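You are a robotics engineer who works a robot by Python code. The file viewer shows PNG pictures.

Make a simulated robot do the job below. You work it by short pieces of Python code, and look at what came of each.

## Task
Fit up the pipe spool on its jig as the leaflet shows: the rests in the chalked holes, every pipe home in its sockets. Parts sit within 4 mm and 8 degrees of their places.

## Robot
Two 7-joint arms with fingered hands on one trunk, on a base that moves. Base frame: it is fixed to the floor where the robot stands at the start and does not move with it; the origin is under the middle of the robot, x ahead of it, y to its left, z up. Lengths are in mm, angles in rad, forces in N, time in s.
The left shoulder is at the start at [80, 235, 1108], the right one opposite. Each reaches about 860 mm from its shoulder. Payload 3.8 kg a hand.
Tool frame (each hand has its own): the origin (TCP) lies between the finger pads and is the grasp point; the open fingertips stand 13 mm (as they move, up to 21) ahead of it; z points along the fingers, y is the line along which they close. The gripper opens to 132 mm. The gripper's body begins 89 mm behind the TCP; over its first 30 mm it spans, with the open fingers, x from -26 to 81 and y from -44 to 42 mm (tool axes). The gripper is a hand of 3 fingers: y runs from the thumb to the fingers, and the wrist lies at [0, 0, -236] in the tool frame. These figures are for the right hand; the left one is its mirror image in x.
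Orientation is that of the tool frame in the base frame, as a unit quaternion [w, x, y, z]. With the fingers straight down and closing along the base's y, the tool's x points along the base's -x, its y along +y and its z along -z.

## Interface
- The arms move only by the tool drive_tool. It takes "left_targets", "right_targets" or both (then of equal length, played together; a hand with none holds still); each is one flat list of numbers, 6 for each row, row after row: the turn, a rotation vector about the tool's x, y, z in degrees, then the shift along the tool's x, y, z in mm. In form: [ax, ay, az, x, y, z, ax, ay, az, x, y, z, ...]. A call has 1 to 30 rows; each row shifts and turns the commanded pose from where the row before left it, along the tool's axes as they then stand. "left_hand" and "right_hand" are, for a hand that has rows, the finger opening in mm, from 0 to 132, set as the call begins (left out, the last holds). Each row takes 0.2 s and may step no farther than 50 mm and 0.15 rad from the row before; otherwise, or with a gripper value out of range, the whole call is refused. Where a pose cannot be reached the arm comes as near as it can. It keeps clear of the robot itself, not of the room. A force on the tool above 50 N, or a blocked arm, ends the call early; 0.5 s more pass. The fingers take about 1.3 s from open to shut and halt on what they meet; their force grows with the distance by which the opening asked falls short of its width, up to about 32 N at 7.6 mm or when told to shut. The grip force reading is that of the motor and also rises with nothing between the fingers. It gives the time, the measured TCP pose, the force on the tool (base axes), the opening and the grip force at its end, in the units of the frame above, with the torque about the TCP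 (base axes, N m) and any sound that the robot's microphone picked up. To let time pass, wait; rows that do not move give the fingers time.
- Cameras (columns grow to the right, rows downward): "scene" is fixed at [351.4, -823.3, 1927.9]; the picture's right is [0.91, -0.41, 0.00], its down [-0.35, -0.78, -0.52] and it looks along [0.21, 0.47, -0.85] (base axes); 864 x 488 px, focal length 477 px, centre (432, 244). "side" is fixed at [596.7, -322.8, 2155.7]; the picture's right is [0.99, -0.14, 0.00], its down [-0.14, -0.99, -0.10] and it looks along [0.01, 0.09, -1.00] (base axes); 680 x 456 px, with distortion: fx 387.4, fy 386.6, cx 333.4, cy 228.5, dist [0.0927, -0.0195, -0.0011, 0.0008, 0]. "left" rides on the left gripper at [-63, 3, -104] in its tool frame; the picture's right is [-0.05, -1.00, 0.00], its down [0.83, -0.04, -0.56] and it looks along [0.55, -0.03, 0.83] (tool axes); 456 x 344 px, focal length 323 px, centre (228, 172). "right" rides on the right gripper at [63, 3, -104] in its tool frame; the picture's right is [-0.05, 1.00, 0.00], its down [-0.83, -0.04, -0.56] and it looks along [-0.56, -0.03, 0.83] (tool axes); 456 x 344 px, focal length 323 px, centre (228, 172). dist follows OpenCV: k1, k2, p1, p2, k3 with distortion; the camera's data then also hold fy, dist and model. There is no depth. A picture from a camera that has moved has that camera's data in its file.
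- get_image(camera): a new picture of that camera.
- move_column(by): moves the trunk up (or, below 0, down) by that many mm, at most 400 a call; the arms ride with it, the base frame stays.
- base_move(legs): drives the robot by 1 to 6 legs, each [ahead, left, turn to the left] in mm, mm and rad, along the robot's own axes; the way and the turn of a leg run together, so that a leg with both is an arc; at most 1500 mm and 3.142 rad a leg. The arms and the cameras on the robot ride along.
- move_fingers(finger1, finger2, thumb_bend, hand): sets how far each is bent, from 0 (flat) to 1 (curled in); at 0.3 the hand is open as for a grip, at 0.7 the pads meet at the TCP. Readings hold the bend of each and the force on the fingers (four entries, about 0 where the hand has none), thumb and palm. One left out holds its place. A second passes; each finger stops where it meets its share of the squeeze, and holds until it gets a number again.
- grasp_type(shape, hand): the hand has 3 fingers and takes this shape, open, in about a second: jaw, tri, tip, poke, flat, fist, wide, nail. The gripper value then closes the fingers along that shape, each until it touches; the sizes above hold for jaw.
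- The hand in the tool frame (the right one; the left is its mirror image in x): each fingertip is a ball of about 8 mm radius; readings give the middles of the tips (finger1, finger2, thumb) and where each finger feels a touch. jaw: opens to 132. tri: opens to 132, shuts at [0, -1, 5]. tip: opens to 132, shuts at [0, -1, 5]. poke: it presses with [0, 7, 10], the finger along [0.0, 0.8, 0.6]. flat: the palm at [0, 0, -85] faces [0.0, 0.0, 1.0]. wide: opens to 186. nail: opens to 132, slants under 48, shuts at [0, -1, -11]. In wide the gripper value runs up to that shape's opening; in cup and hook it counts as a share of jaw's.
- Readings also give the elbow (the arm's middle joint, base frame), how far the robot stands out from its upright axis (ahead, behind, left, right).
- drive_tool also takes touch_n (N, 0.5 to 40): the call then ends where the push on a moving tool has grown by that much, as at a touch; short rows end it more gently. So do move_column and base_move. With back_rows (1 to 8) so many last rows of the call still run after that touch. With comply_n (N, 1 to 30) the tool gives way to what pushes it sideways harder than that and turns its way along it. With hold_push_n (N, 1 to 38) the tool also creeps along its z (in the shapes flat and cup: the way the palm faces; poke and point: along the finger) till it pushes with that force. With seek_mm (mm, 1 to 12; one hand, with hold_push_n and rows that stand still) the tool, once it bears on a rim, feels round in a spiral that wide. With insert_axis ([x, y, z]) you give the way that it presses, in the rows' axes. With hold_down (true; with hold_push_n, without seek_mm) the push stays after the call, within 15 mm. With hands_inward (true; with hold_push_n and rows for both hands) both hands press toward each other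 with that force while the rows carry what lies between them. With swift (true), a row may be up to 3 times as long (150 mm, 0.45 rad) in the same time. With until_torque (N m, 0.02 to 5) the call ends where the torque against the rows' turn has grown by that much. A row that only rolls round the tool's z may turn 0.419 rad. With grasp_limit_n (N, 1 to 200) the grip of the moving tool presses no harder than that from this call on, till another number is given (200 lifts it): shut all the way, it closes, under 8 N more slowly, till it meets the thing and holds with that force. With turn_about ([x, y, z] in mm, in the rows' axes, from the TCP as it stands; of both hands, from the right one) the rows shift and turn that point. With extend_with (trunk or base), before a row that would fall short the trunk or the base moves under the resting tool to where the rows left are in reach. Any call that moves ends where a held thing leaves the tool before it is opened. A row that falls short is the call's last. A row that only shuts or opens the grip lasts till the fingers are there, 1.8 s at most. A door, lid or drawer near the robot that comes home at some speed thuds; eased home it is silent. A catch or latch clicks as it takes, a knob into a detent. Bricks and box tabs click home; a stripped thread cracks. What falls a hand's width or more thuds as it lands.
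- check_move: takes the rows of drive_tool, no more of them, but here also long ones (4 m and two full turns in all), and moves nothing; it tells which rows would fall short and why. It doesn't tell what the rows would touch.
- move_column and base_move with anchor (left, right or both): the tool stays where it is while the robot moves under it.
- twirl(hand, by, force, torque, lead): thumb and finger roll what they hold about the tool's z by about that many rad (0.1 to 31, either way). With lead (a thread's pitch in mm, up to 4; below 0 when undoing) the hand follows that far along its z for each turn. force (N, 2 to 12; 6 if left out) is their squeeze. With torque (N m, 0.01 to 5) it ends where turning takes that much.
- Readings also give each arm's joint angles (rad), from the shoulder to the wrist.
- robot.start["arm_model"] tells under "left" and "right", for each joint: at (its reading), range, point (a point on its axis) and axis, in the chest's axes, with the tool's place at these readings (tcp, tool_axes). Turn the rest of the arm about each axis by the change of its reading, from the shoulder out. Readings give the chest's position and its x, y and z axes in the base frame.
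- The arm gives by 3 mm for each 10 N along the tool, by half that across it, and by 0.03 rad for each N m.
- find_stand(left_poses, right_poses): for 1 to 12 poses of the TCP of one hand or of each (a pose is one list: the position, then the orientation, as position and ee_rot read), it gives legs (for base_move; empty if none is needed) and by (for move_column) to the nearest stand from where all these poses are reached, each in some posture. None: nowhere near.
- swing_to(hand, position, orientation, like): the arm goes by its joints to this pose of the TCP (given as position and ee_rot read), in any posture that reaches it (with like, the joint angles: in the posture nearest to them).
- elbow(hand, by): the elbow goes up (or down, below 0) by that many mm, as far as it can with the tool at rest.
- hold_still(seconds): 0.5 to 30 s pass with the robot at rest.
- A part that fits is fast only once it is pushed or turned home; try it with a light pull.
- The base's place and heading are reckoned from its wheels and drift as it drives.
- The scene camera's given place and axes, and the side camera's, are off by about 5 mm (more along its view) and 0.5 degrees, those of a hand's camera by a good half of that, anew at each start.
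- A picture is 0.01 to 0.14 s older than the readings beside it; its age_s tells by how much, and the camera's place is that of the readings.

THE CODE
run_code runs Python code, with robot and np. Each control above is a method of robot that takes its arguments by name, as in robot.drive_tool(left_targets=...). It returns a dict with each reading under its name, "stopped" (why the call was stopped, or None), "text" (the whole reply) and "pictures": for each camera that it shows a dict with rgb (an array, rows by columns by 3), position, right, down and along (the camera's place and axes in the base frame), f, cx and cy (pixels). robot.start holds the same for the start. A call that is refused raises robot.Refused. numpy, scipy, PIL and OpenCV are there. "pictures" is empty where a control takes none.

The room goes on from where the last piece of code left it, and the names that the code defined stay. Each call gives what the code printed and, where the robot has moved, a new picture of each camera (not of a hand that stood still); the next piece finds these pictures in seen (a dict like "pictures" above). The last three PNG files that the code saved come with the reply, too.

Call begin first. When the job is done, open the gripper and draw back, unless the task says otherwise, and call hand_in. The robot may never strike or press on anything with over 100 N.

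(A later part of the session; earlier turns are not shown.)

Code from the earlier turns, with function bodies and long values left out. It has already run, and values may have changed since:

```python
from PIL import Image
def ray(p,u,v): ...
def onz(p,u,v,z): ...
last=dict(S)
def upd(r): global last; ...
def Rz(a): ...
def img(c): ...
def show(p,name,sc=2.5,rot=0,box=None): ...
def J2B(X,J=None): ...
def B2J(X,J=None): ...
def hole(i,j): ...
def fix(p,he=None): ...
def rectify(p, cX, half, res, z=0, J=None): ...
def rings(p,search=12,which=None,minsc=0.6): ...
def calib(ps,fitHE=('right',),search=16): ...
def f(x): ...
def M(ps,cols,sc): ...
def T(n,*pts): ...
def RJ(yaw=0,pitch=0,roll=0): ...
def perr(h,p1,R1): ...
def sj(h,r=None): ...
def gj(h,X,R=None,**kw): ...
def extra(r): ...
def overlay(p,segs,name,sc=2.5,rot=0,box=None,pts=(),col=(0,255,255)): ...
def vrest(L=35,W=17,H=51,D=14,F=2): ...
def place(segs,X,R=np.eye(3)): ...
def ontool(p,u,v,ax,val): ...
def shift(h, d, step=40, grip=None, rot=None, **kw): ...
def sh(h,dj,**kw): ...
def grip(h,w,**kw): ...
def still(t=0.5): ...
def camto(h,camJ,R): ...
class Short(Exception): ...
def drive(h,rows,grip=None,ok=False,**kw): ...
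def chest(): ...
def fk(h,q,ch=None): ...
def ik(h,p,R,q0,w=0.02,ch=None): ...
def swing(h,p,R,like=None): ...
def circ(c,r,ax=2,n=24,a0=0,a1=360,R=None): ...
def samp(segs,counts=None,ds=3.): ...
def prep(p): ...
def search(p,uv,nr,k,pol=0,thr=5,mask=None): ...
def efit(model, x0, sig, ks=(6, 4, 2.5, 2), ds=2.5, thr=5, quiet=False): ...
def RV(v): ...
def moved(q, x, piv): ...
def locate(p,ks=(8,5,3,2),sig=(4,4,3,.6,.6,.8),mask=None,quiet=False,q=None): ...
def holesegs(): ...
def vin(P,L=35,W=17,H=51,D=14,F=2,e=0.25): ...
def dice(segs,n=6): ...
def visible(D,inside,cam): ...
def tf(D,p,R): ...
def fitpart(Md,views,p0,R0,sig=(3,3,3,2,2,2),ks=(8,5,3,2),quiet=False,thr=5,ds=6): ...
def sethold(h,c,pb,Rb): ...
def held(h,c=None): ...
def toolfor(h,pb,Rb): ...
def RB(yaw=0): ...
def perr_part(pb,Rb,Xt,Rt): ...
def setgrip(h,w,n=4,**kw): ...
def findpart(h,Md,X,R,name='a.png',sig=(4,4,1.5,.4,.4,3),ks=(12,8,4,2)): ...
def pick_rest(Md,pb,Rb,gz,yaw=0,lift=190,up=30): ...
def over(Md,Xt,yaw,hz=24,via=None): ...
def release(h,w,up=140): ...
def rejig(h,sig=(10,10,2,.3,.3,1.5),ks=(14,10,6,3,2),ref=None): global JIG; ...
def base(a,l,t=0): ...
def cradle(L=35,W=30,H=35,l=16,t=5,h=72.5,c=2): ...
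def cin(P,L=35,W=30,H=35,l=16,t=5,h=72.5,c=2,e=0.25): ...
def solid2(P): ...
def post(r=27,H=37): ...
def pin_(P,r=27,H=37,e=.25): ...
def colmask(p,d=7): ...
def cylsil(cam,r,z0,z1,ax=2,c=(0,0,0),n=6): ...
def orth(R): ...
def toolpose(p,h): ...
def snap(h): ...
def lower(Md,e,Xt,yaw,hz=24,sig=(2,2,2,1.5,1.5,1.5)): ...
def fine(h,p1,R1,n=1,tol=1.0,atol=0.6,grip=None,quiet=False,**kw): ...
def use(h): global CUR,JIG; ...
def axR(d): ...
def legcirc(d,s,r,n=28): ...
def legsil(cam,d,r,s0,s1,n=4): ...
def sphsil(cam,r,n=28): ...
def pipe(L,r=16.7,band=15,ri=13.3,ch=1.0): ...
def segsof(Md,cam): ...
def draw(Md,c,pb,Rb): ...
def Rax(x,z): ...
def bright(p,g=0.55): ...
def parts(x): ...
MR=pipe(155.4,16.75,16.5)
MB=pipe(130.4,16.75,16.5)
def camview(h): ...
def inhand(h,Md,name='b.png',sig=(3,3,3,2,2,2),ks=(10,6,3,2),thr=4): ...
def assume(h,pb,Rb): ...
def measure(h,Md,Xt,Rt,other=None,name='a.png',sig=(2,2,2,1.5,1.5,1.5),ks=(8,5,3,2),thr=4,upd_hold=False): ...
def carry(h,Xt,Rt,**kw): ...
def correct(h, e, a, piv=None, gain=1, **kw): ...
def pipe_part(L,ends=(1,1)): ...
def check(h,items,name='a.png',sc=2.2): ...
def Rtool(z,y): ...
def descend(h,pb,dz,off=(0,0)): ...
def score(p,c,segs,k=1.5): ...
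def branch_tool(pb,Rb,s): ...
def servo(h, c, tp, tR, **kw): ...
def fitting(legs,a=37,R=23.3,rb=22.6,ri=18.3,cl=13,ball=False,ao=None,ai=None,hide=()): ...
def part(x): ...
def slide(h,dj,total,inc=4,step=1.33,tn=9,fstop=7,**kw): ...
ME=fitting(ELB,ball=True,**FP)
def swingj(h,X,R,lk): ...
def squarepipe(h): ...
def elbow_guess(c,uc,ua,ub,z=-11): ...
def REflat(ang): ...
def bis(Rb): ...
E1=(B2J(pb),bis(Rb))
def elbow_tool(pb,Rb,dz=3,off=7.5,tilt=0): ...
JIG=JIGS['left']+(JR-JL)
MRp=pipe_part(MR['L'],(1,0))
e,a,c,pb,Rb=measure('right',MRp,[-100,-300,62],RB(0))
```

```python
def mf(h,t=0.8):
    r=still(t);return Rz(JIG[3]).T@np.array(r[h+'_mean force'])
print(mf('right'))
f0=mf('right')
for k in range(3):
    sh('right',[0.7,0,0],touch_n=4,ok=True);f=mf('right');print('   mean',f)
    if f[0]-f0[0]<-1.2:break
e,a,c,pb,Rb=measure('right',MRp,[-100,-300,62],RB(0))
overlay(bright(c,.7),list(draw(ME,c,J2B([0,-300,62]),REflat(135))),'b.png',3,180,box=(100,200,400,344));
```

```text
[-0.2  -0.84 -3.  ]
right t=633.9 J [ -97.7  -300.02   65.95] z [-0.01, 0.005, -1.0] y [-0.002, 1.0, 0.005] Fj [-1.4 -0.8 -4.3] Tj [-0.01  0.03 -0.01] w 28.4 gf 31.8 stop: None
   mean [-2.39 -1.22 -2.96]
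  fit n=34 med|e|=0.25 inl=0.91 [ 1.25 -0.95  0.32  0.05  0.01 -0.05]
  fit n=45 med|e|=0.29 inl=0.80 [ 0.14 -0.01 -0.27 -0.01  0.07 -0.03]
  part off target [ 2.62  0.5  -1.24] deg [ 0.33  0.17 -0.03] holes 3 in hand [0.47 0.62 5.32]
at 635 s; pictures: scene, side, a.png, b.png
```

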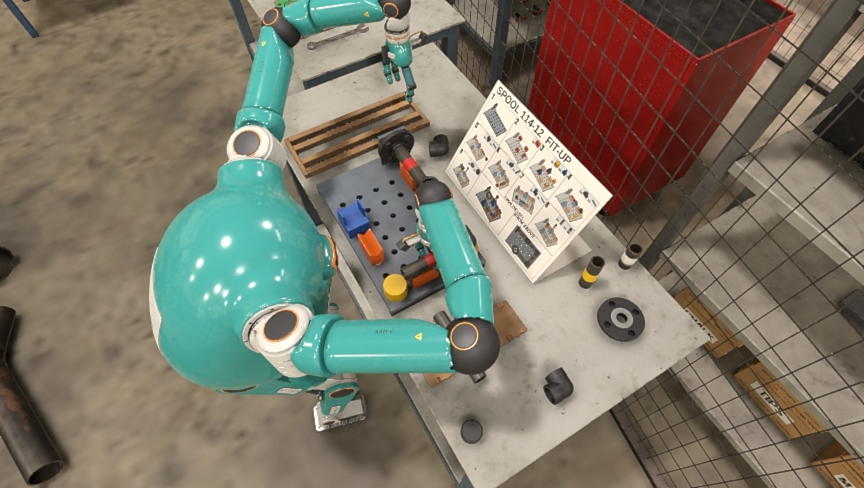

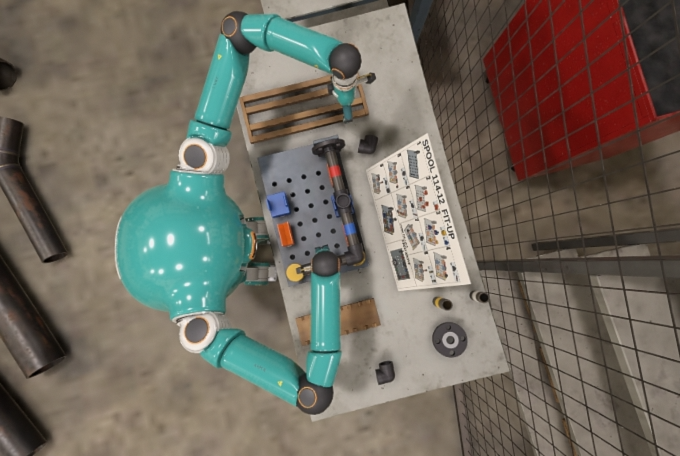

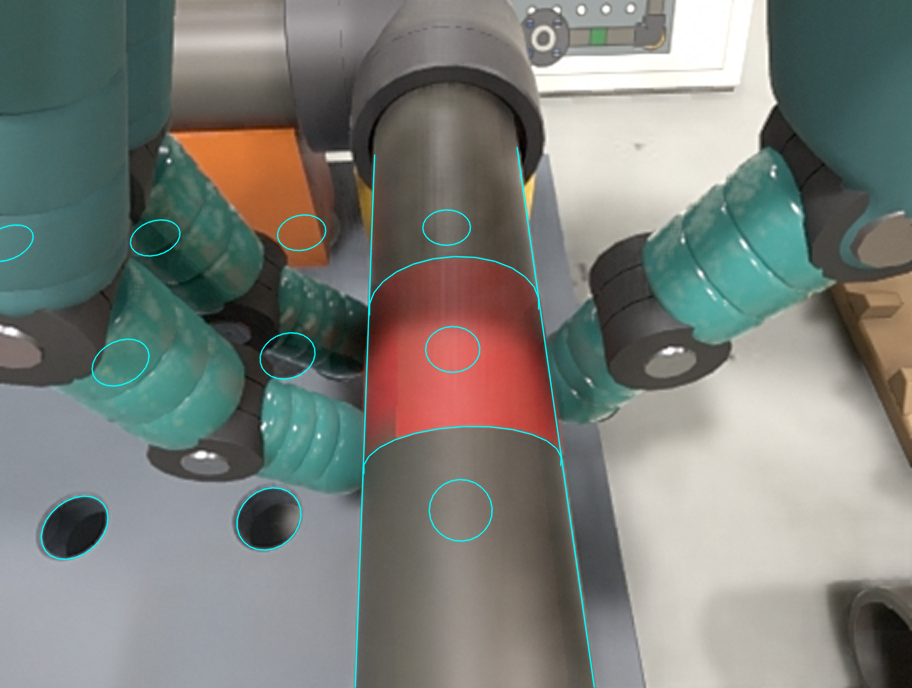

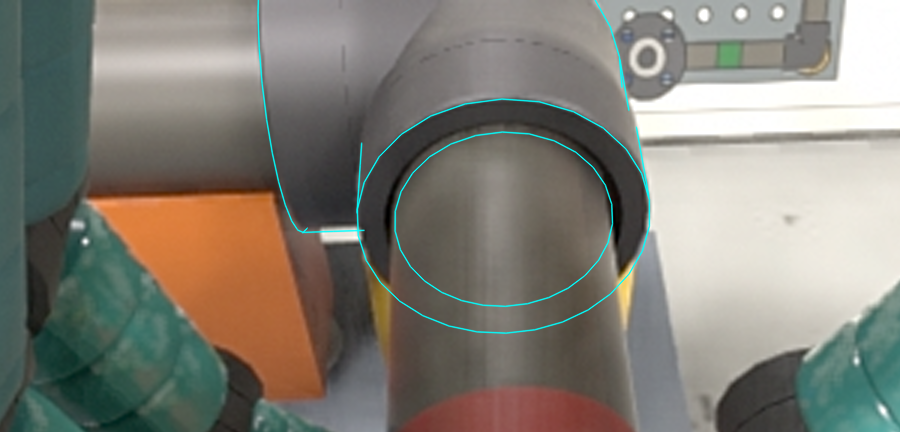

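```python
sh('right',[-1,0,0]);print(mf('right'))
release('right',46,up=110)
gj('right',[-90,-320,185],RJ(70))
out=check('right',[('red2',pipe_part(MR['L'],(1,0)),[-100,-300,62],RB(0)),('elbow1',ME,[0,-300,62],REflat(135)),('blue',pipe_part(MB['L'],(0,0)),[0,-212.5,62],RB(90))])
```

```text
right t=635.5 J [ -97.71 -300.12   65.95] z [-0.008, 0.004, -1.0] y [-0.002, 1.0, 0.005] Fj [-1.   0.2 -2.6] Tj [-0.01 -0.03 -0.02] w 28.4 gf 32.0 stop: None
[-0.29 -0.76 -2.88]
right t=638.1 J [ -98.01 -300.09   65.95] z [-0.008, 0.004, -1.0] y [-0.002, 1.0, 0.005] Fj [-0.8  0.3  0.5] Tj [0.03 0.03 0.02] w 45.6 gf 0.1 stop: None
right t=639.3 J [ -98.27 -299.75  115.85] z [-0.008, 0.004, -1.0] y [-0.002, 1.0, 0.005] Fj [-0.  -1.   0.2] Tj [-0.   -0.03  0.01] w 45.6 gf 0.0 stop: None
right t=640.2 J [ -96.52 -299.47  176.65] z [-0.008, 0.004, -1.0] y [-0.002, 1.0, 0.005] Fj [-0.6  0.6 -0.3] Tj [ 0.01 -0.03  0.05] w 45.6 gf 0.0 stop: None
right t=642.6 J [ -91.38 -318.56  183.35] z [-0.009, -0.001, -1.0] y [-0.939, 0.344, 0.008] Fj [0.1 0.4 0.4] Tj [-0.01  0.    0.02] w 45.6 gf 0.0 stop: None
   red2 off [ 1.64 -0.2  -0.96] deg [ 0.   -0.79 -0.32]
   elbow1 off [ 1.04 -0.07 -0.09] deg [ 0.06 -0.33  0.38]
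   blue off [ 0.02 -0.21 -0.1 ] deg [-0.08  0.    0.06]
   holes 21
at 643 s; pictures: scene, right, side, a.png
```

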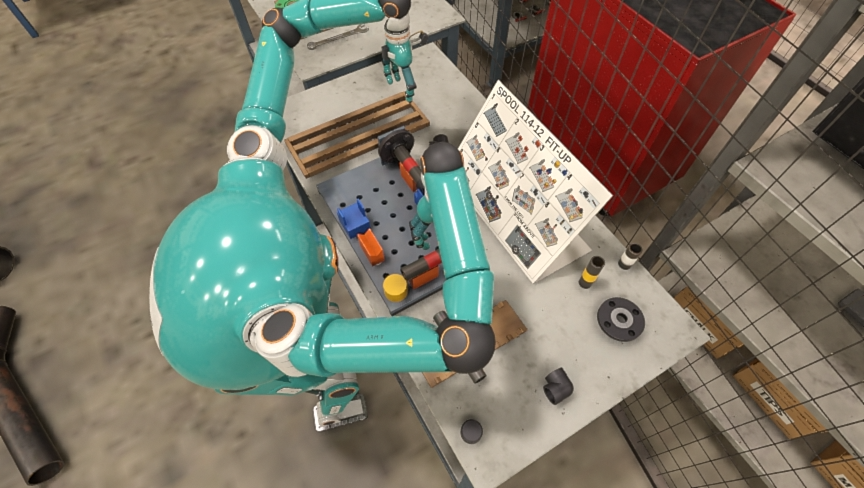

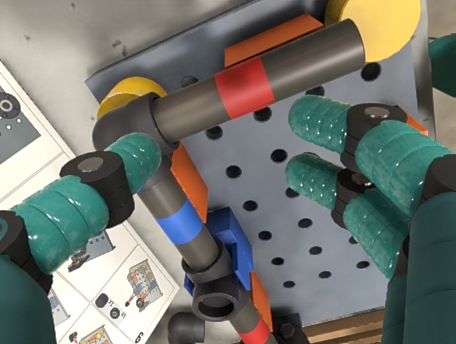

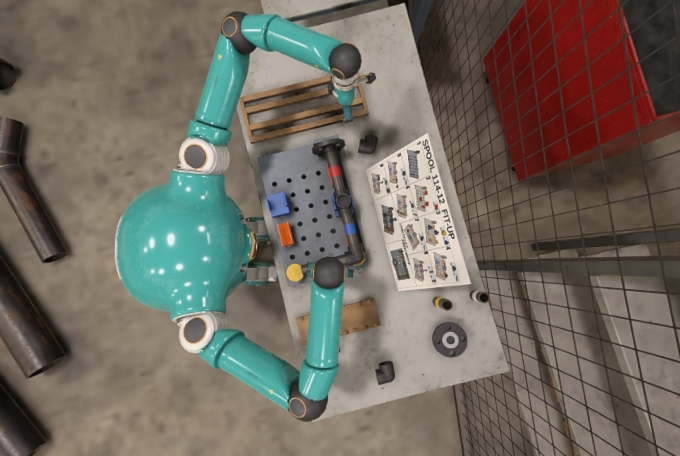

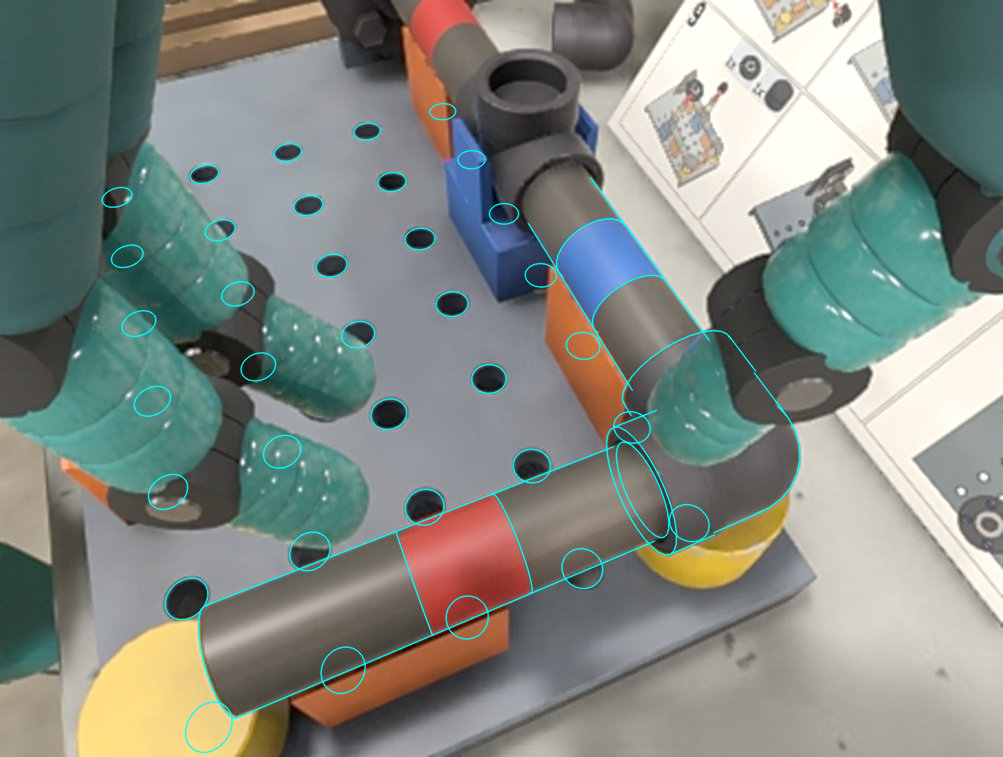

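```python
gj('right',[-80,-470,185],RJ(70))
use('left')
gj('left',[110,110,150],RJ(100));print(last['left_joint angles'])
p1=snap('left');c1=fix(p1);show(p1,'b.png',2)
gj('left',[95,70,130],RJ(180));print(last['left_joint angles'])
p2=snap('left');c2=fix(p2);show(p2,'c.png',2)
```

```text
right t=644.5 J [ -78.59 -471.58  184.65] z [0.001, -0.002, -1.0] y [-0.938, 0.347, -0.002] Fj [-0.6  0.3  0.4] Tj [-0.01  0.02 -0.03] w 45.6 gf 0.1 stop: None
left t=647.7 J [108.4  108.97 150.2 ] z [0.0, -0.003, -1.0] y [-0.984, -0.176, 0.0] Fj [ 0.2 -1.  -0.5] Tj [-0.01  0.01 -0.03] w 68.1 gf 0.2 stop: None
[2.164, 1.527, -1.443, 1.541, -1.255, 1.754, 0.89]
left t=650.4 J [ 97.34  70.73 130.9 ] z [-0.004, 0.006, -1.0] y [-0.001, -1.0, -0.006] Fj [ 0.5 -0.4  1. ] Tj [-0.01 -0.06 -0.01] w 68.1 gf 0.0 stop: None
[2.215, 1.487, -1.548, 1.642, -1.229, 1.663, 2.403]
at 650 s; pictures: scene, right, left, side, b.png, c.png
```

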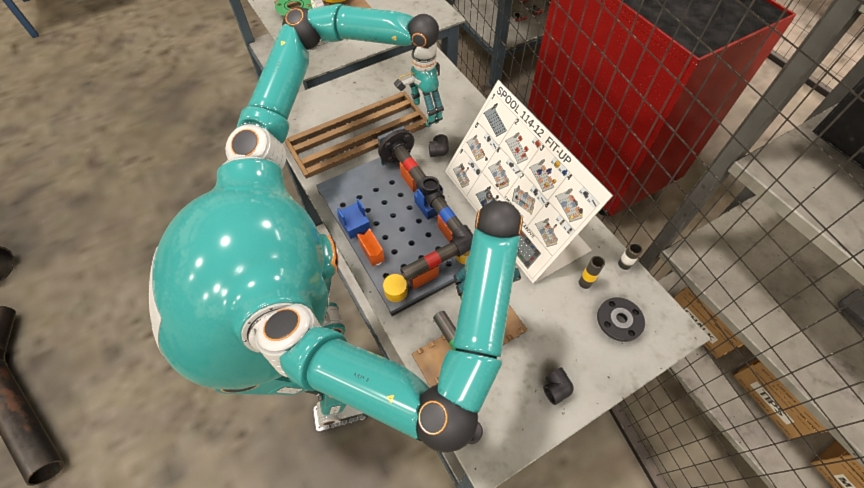

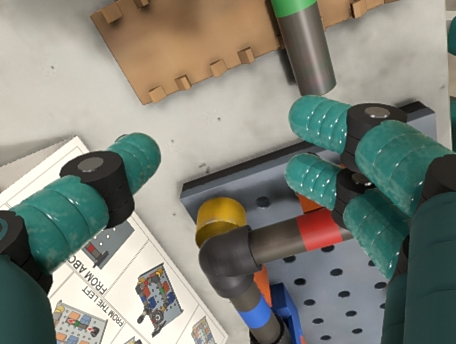

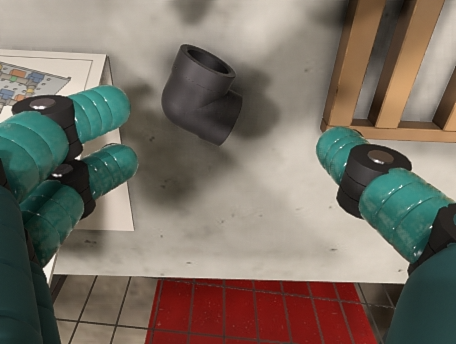

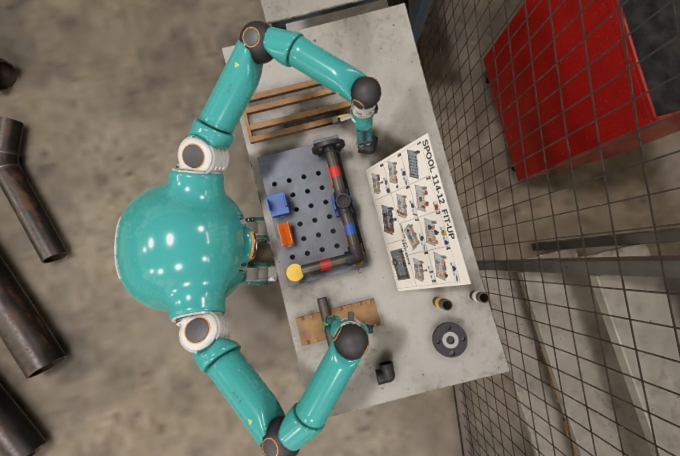

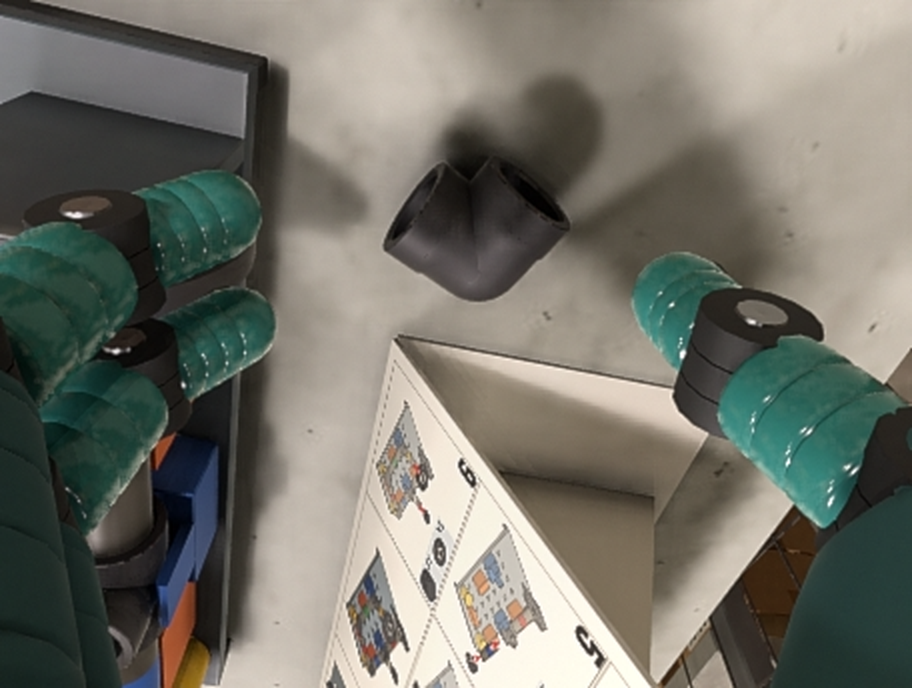

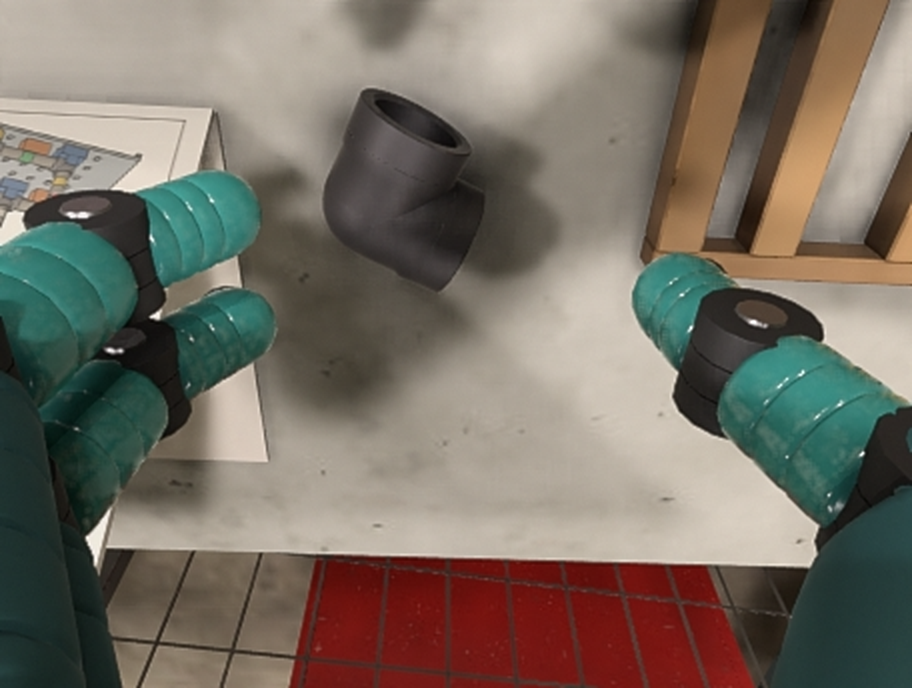

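```python
tz=JIG[2]-33.5
print('corner',B2J(onz(c1,200,167.5,tz)),B2J(onz(c2,108,55,tz)),'base edge',B2J(onz(c1,335,193,tz)),B2J(onz(c2,134,230,tz)))
# board edge: ray onto plane Y=const
for uv in [(250,237),(325,343)]:
    o,d=ray(c1,*uv);o=B2J(o);d=Rz(JIG[3]).T@d;t=(-20-o[1])/d[1];print(o+t*d)
c1['tp'],c1['tR']=p1['tp'],p1['tR']
pb,Rb,segs=fitpart(ME,[(p1,c1),(p2,c2)],J2B(E1[0]),REflat(E1[1]),sig=(4,4,1.5,.4,.4,3),ks=(12,8,4,2));print(B2J(pb),bis(Rb))
Image.fromarray(np.hstack([overlay(c,s,None,1.8) for c,s in zip((c1,c2),segs)])).save('a.png')
tp,tR=elbow_tool(pb,Rb);print(B2J(tp),[B2J(tp+tR@np.array([x,72,-46])) for x in(-23,0,23)])
print(last['left_fingertips'])
```

```text
corner [110.13 -20.13 -33.5 ] [108.37 -22.73 -33.5 ] base edge [264.65 -20.56 -33.5 ] [301.16 -23.03 -33.5 ]
[159.22 -20.    58.26]
[203.93 -20.   143.39]
  fit n=196 med|e|=0.54 inl=0.72 [ 0.54 -0.12 -0.53 -0.05 -0.07  0.44]
[136.13  44.94 -12.8 ] 110.3898150195478
[133.51  51.97  -9.8 ] [array([137.04, -23.53,  36.2 ]), array([158.6 , -15.51,  36.2 ]), array([180.16,  -7.5 ,  36.2 ])]
[[-11.4, 42.9, 6.5], [12.2, 41.4, 5.6], [-0.2, -43.4, 3.8]]
at 650 s; pictures: a.png
```

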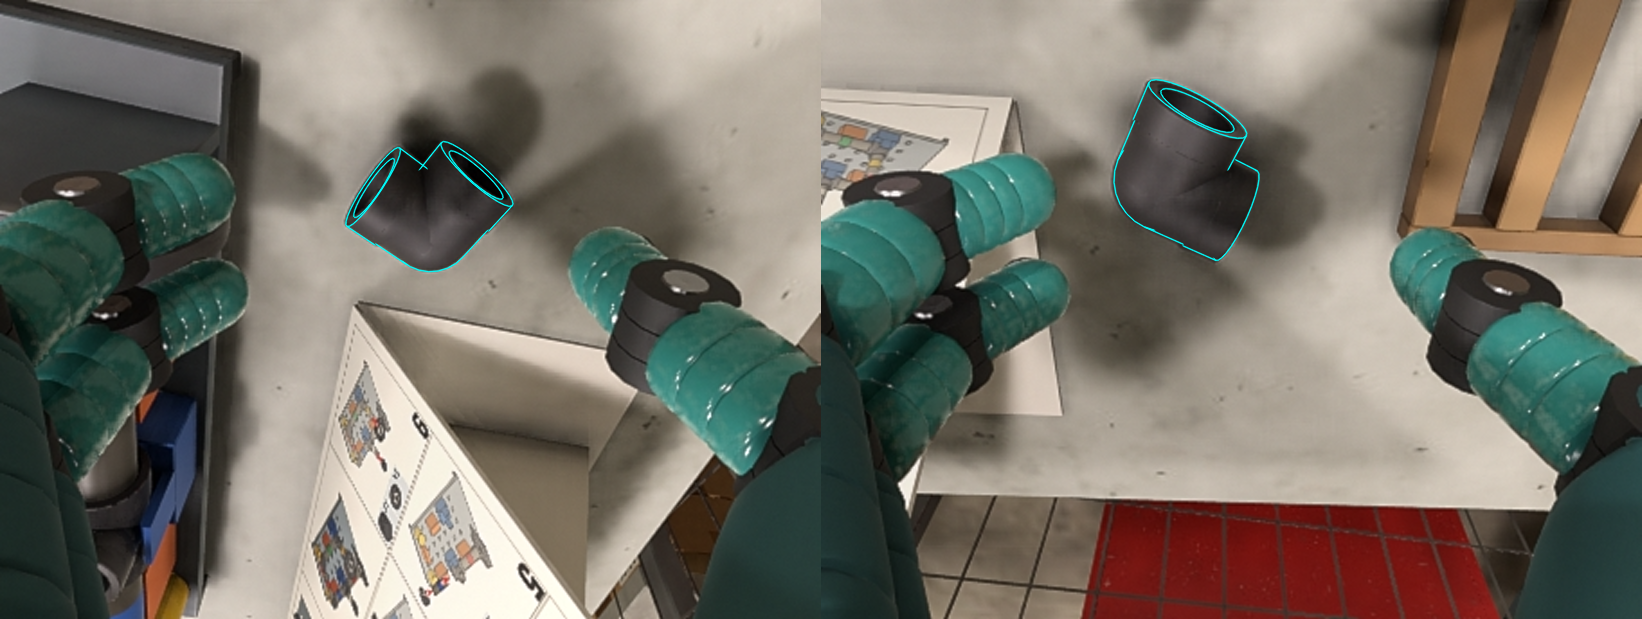

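```python
E1b=(pb.copy(),Rb.copy())
print('rack',B2J(onz(c2,322,127,tz)),B2J(onz(c2,322,127,tz+20)),B2J(onz(c2,350,0,tz+20)))
gj('left',[110,95,150],RJ(100));gj('left',[118,72,130],RJ(20));print(last['left_joint angles'])
r=upd(robot.move_fingers(hand='left',finger1=0.58,finger2=0.58,thumb_bend=0.39));print(last['left_fingertips'],last['left_bend'],last['left_grip_width'])
p=snap('left');c=fix(p);show(p,'a.png',2)
```

```text
rack [163.85 163.88 -33.5 ] [154.5  156.72 -13.5 ] [ 58.14 155.56 -13.5 ]
left t=653.0 J [109.82  95.03 150.8 ] z [0.002, -0.004, -1.0] y [-0.986, -0.168, -0.001] Fj [-0.5 -0.5 -0.6] Tj [-0.02  0.   -0.03] w 68.1 gf 0.1 stop: None
left t=655.5 J [116.74  71.56 128.6 ] z [0.002, -0.002, -1.0] y [-0.345, 0.939, -0.002] Fj [ 0.3 -0.   0.5] Tj [ 0.01 -0.01  0.  ] w 68.1 gf 0.0 stop: None
[2.059, 1.44, -1.351, 1.552, -1.295, 1.728, -0.419]
[[-12.2, 30.0, 6.3], [11.6, 30.5, 4.9], [-0.2, -60.0, 4.7]] [0.57, 0.57, 0.42] 75.4
at 656 s; pictures: scene, left, side, a.png
```

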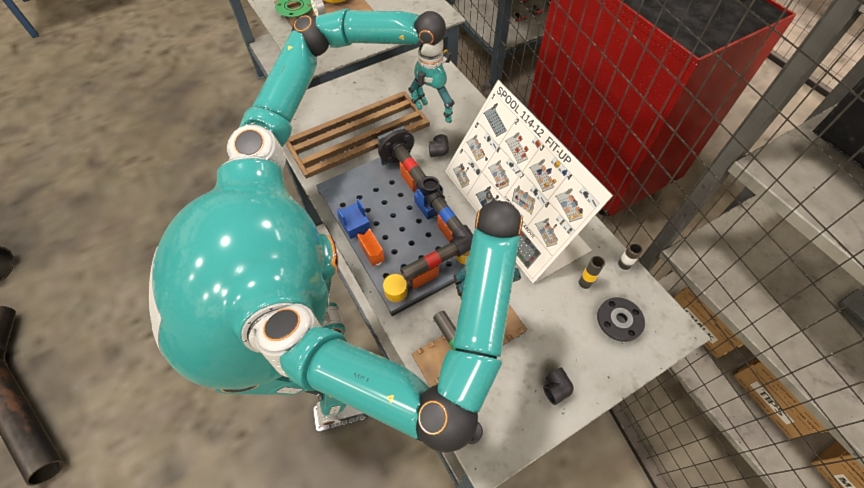

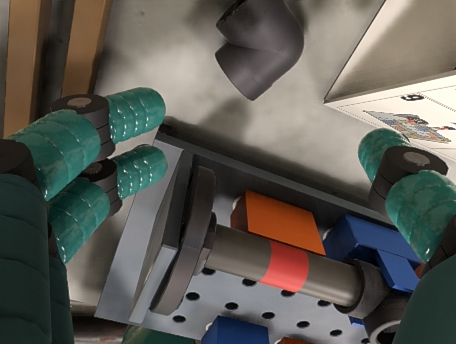

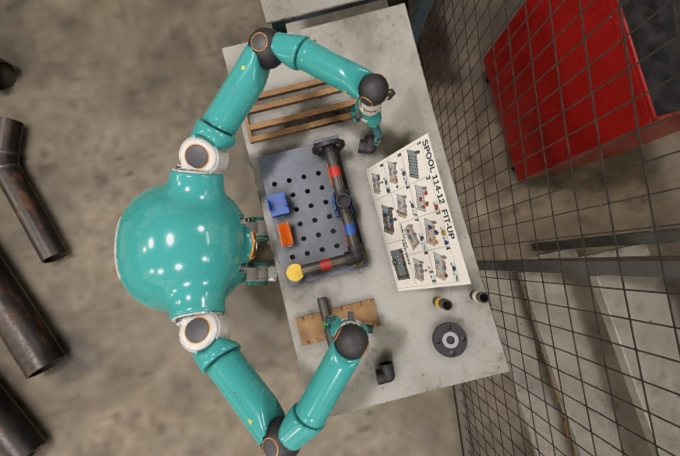

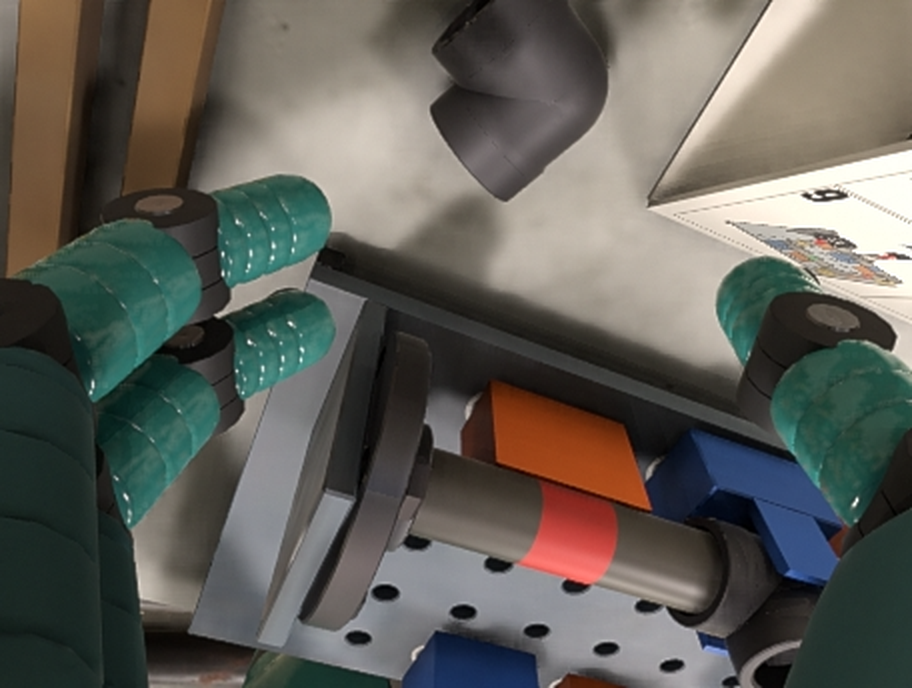

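```python
pb,Rb=E1b
m=Rb[:,0]+Rb[:,2];m[2]=0;m/=np.linalg.norm(m)
tR=np.c_[np.cross(m,[0,0,-1.]),m,[0,0,-1.]]
X=B2J(pb+m*25.3);print(X)
gj('left',[X[0],X[1],60],tR,step=15,touch_n=5)
pb,Rb=findpart('left',ME,B2J(pb),Rb)
m=Rb[:,0]+Rb[:,2];m[2]=0;m/=np.linalg.norm(m)
descend('left',pb+m*25.3,4)
p=snap('left');show(p,'b.png',2)
```

```text
[127.31  68.66 -12.8 ]
left t=659.6 J [128.17  69.32  59.6 ] z [0.001, 0.004, -1.0] y [-0.343, 0.939, 0.003] Fj [0.4 0.3 0. ] Tj [ 0.01 -0.01  0.  ] w 75.4 gf 0.0 stop: None
  fit n=94 med|e|=0.33 inl=0.97 [ 0.09 -0.01  0.31 -0.16  0.07 -0.02]
  found [135.83  45.21 -10.59] [-80.13 -50.    51.81]
left t=660.2 J [128.79  68.55  60.3 ] z [0.001, 0.004, -1.0] y [-0.343, 0.939, 0.003] Fj [ 0.3 -0.  -0.3] Tj [ 0.02 -0.    0.01] w 75.4 gf 0.1 stop: None
left t=663.2 J [127.29  68.61  -6.7 ] z [0.001, 0.004, -1.0] y [-0.343, 0.939, 0.003] Fj [-0.5  1.5 -0.6] Tj [0.   0.01 0.  ] w 75.4 gf 0.0 stop: None
at 663 s; pictures: scene, left, side, a.png, b.png
```

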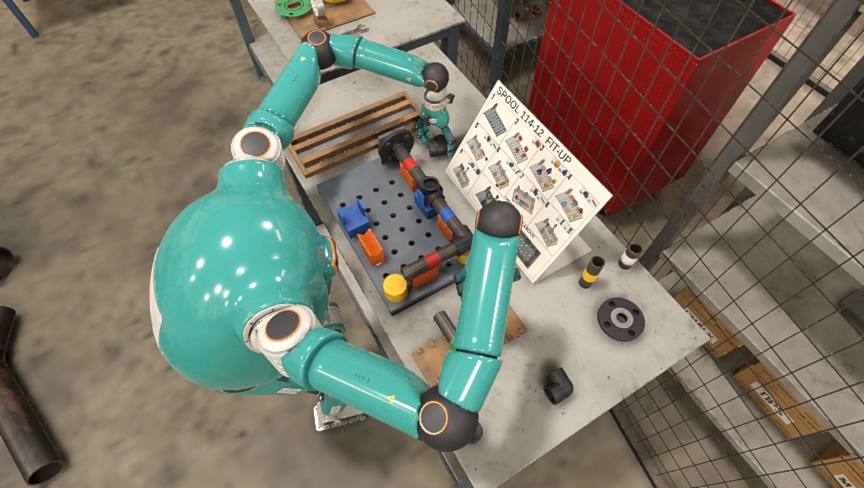

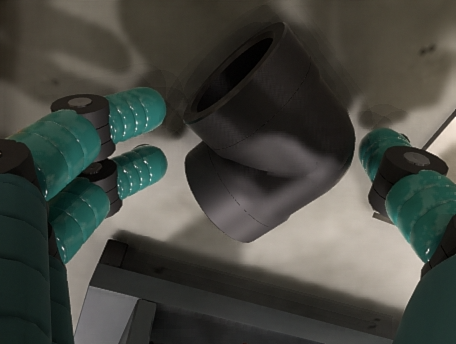

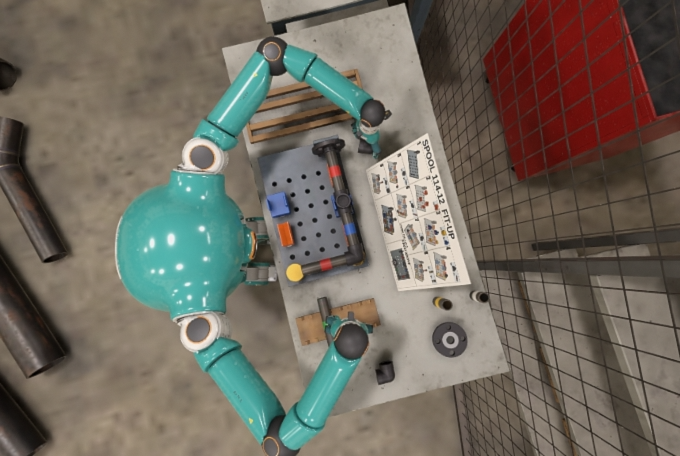

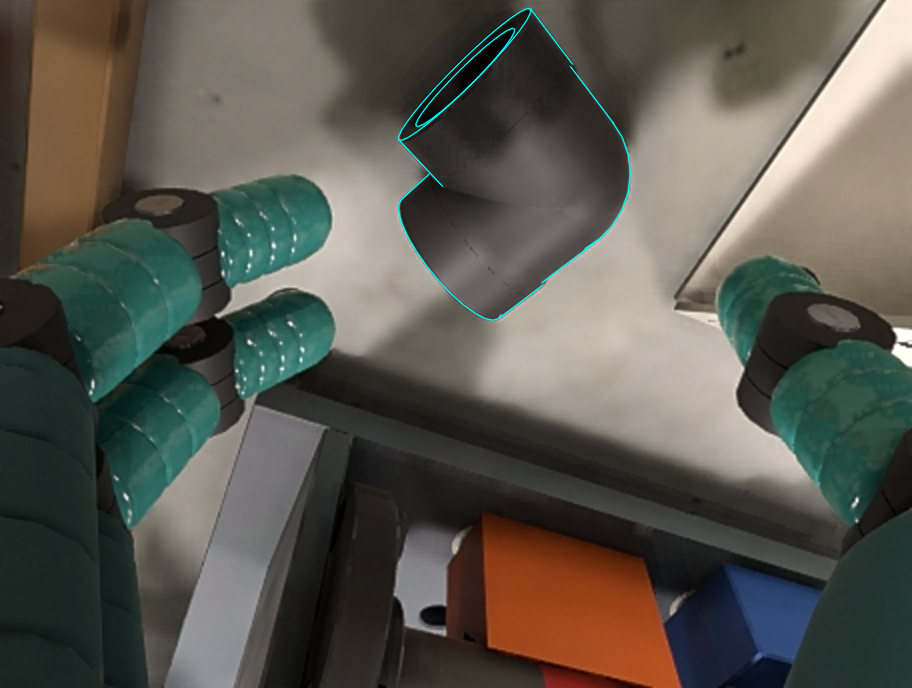

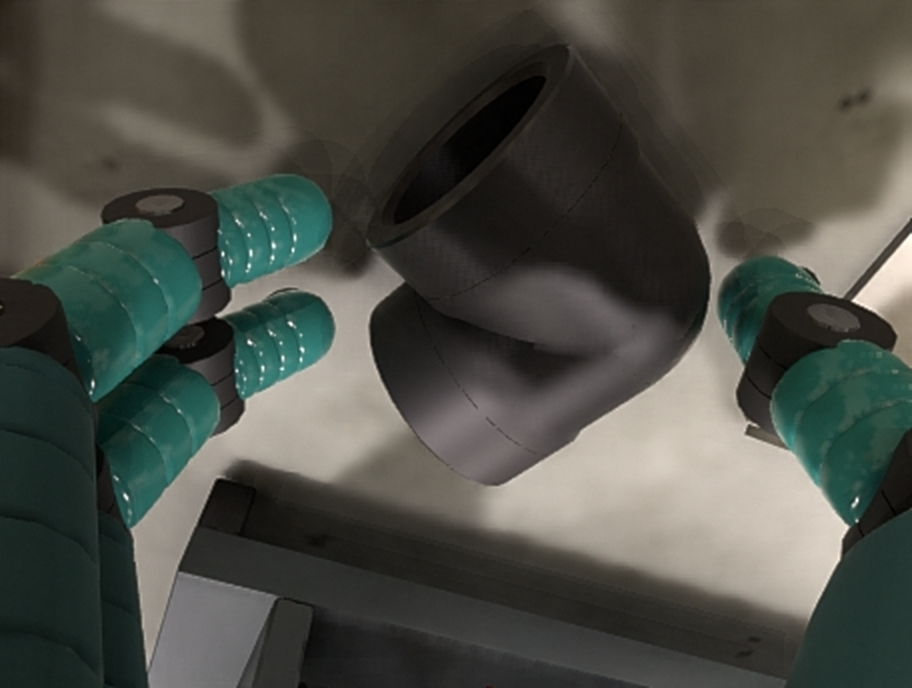

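```python
r=upd(robot.move_fingers(hand='left',finger1=0.66,finger2=0.66,thumb_bend=0.46));print(last['left_fingertips'],last['left_bend'],last['left_finger forces'])
assume('left',pb,Rb)
sh('left',[-2,8,5],step=3,touch_n=8);sh('left',[0,22,3],step=6,touch_n=8)
inhand('left',ME);print(last['left_fingertips'],last['left_finger forces'])
```

```text
[[-11.6, 19.8, 6.7], [11.8, 19.0, 6.5], [0.2, -52.4, 3.1]] [0.62, 0.62, 0.47] [7.8, 14.2, 0.0, 0.0, 21.6, 0.1]
left t=665.8 J [126.67  77.83  -1.4 ] z [0.002, 0.002, -1.0] y [-0.343, 0.939, 0.001] Fj [ 0.1  0.3 -2. ] Tj [0.   0.   0.03] w 54.6 gf 1.3 stop: None
left t=667.1 J [126.68  98.45   2.2 ] z [0.003, 0.004, -1.0] y [-0.343, 0.939, 0.003] Fj [-0.8  0.3 -1.5] Tj [ 0.04  0.04 -0.03] w 51.6 gf 11.7 stop: None
  fit n=24 med|e|=0.52 inl=0.62 [ 0.13  0.52  0.05 -0.25 -0.01 -0.69]
  in hand [ -1.53 -21.01   4.92] [[-0.743, -0.006, 0.669], [0.669, 0.004, 0.743], [-0.007, 1.0, 0.001]]
[[-12.2, 22.3, 8.1], [11.4, 16.3, 6.1], [1.0, -43.3, 4.5]] [10.4, 2.3, 0.0, 0.1, 9.8, 0.1]
at 668 s; pictures: scene, left, side, b.png
```

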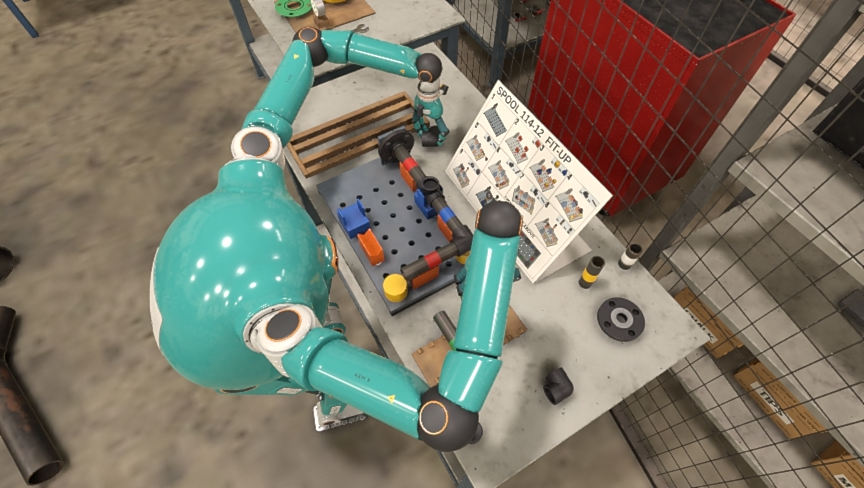

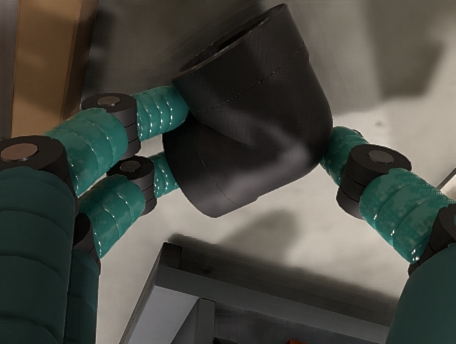

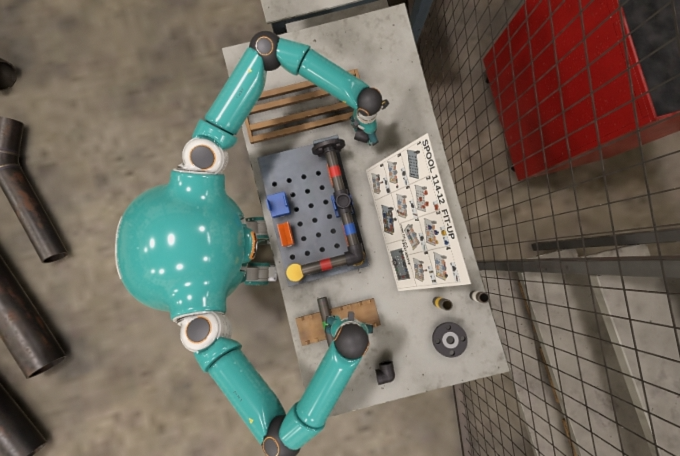

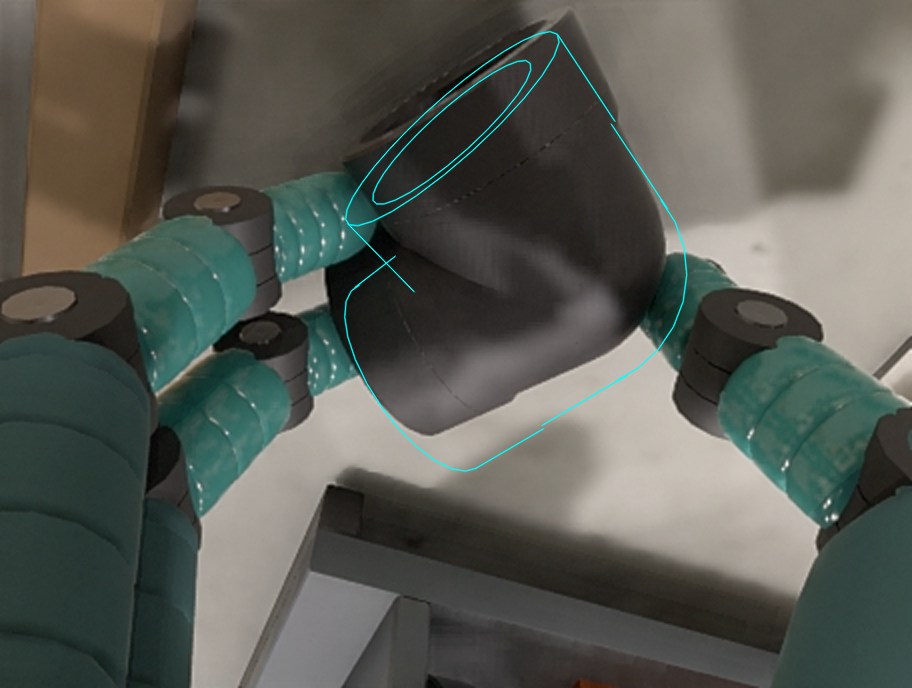

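```python
sh('left',[0,0,-3],step=1.5,touch_n=4,ok=True)
shift('left',Rz(JIG[3])@np.array([45,-6,0.]),rot=np.radians([0,0,-35.]),step=5,touch_n=8);sj('left')
sh('left',[0,0,-8],step=1,touch_n=2.5,ok=True)
p=snap('left');show(p,'b.png',2);print(last['left_fingertips'],last['left_finger forces'])
```

```text
left t=668.5 J [126.82  97.83   0.6 ] z [0.003, 0.004, -1.0] y [-0.343, 0.939, 0.003] Fj [-1.3 -0.4  0.2] Tj [0.1  0.01 0.02] w 51.5 gf 12.0 stop: None
left t=670.9 J [172.13  92.74  -0.3 ] z [0.005, 0.003, -1.0] y [0.26, 0.965, 0.004] Fj [-1.1  0.2 -0.2] Tj [ 0.07 -0.1   0.03] w 51.1 gf 12.7 stop: None
left t=672.2 J [172.03  92.75  -0.4 ] z [0.007, 0.005, -1.0] y [0.262, 0.965, 0.006] Fj [-0.5 -0.2 -0.7] Tj [ 0.06 -0.04  0.  ] w 51.1 gf 13.4 stop: stopped in row 4 (left hand): the force on the tool changed by as much as was asked; the commanded pose now lies on the row's line, as far along as the tool got
[[-12.2, 22.3, 8.1], [11.6, 16.0, 6.3], [1.0, -43.3, 4.5]] [12.4, 2.9, 0.0, 0.0, 10.2, 0.0]
at 672 s; pictures: scene, left, side, b.png
```

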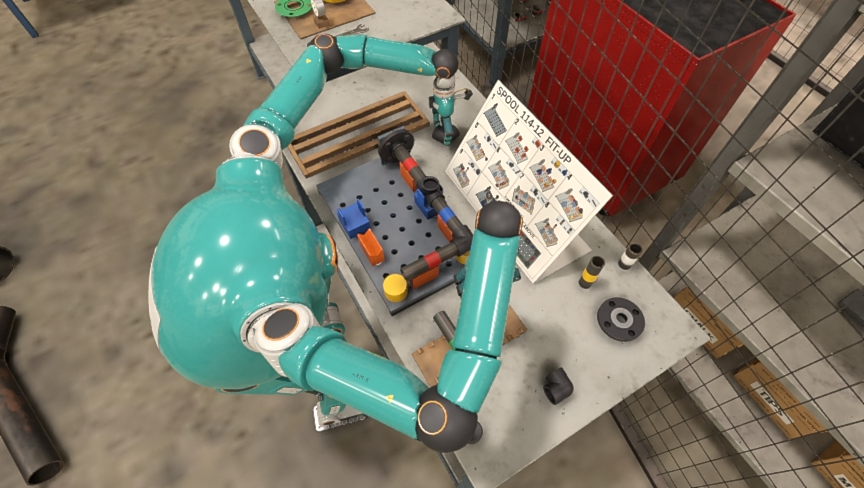

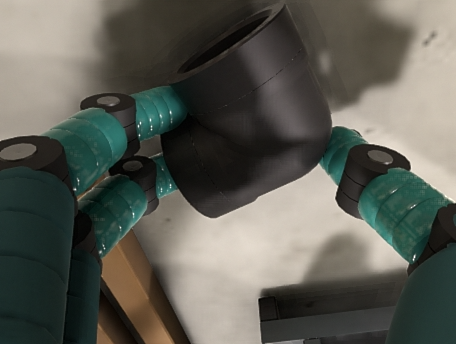

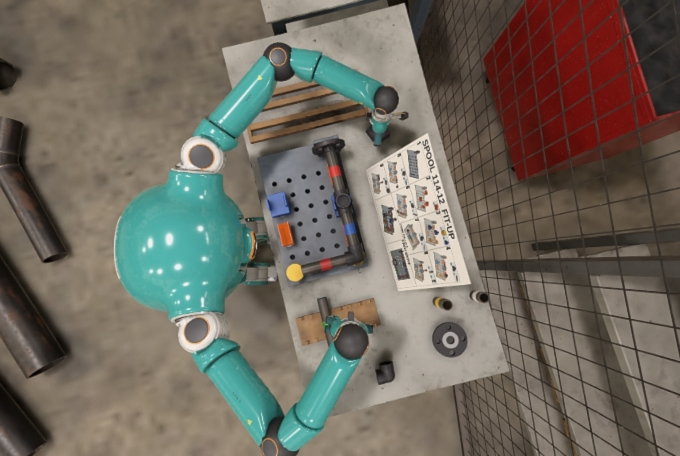

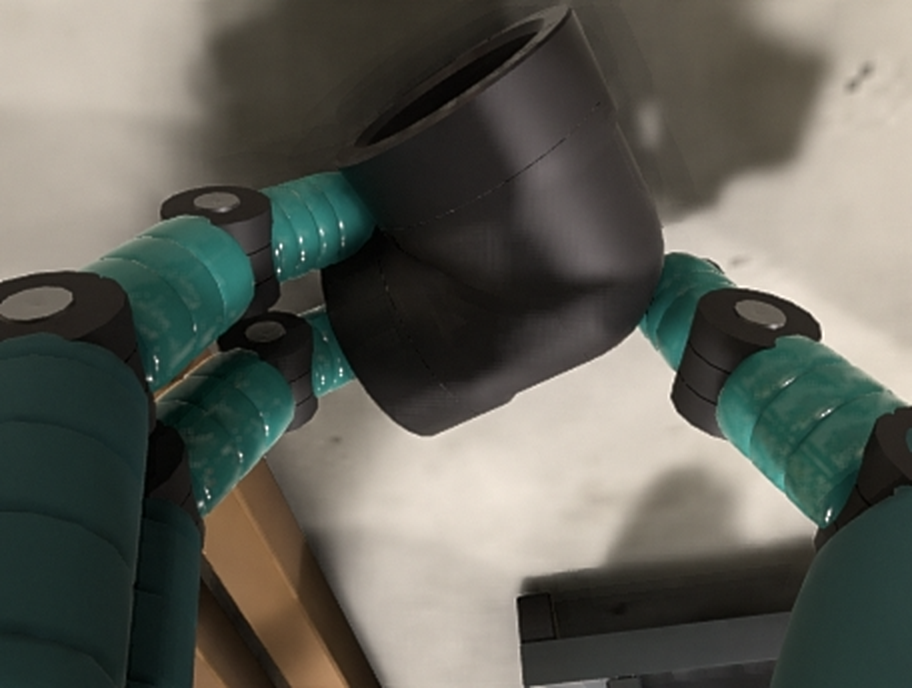

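```python
setgrip('left',80,n=6);print(last['left_fingertips'])
sh('left',[0,0,40],step=8,touch_n=5);sh('left',[0,0,90])
gj('left',[160,90,130],RJ(80));gj('left',[160,80,110],RJ(160),grip=71);print(last['left_joint angles'])
p=snap('left');c=fix(p);show(p,'a.png',2)
```

```text
left t=674.3 J [171.92  92.66  -0.4 ] z [0.004, 0.001, -1.0] y [0.262, 0.965, 0.002] Fj [ 0.1 -0.5  0.1] Tj [ 0.02 -0.01  0.  ] w 81.7 gf 0.1 stop: None
[[-12.2, 47.9, 4.4], [11.8, 48.2, 4.6], [-0.3, -49.1, 3.5]]
left t=676.3 J [170.99  92.46  39.  ] z [0.004, 0.001, -1.0] y [0.262, 0.965, 0.002] Fj [ 0.5  0.5 -1.1] Tj [ 0.02  0.01 -0.02] w 81.7 gf 0.1 stop: None
left t=677.5 J [171.89  92.37 129.4 ] z [0.004, 0.001, -1.0] y [0.262, 0.965, 0.002] Fj [-0.5 -0.9  0.3] Tj [0.02 0.01 0.03] w 81.7 gf 0.0 stop: None
left t=680.4 J [158.67  89.16 128.5 ] z [0.0, 0.003, -1.0] y [-0.986, 0.166, 0.0] Fj [ 0.4 -0.2  0.3] Tj [-0.   -0.01 -0.01] w 81.7 gf 0.1 stop: None
left t=682.9 J [160.49  81.83 111.5 ] z [-0.0, -0.002, -1.0] y [-0.347, -0.938, 0.002] Fj [-0.2  0.6  0.3] Tj [-0.   -0.04 -0.02] w 70.7 gf 0.0 stop: None
[1.993, 1.335, -1.401, 1.347, -1.337, 1.667, 1.883]
at 683 s; pictures: scene, left, side, a.png
```

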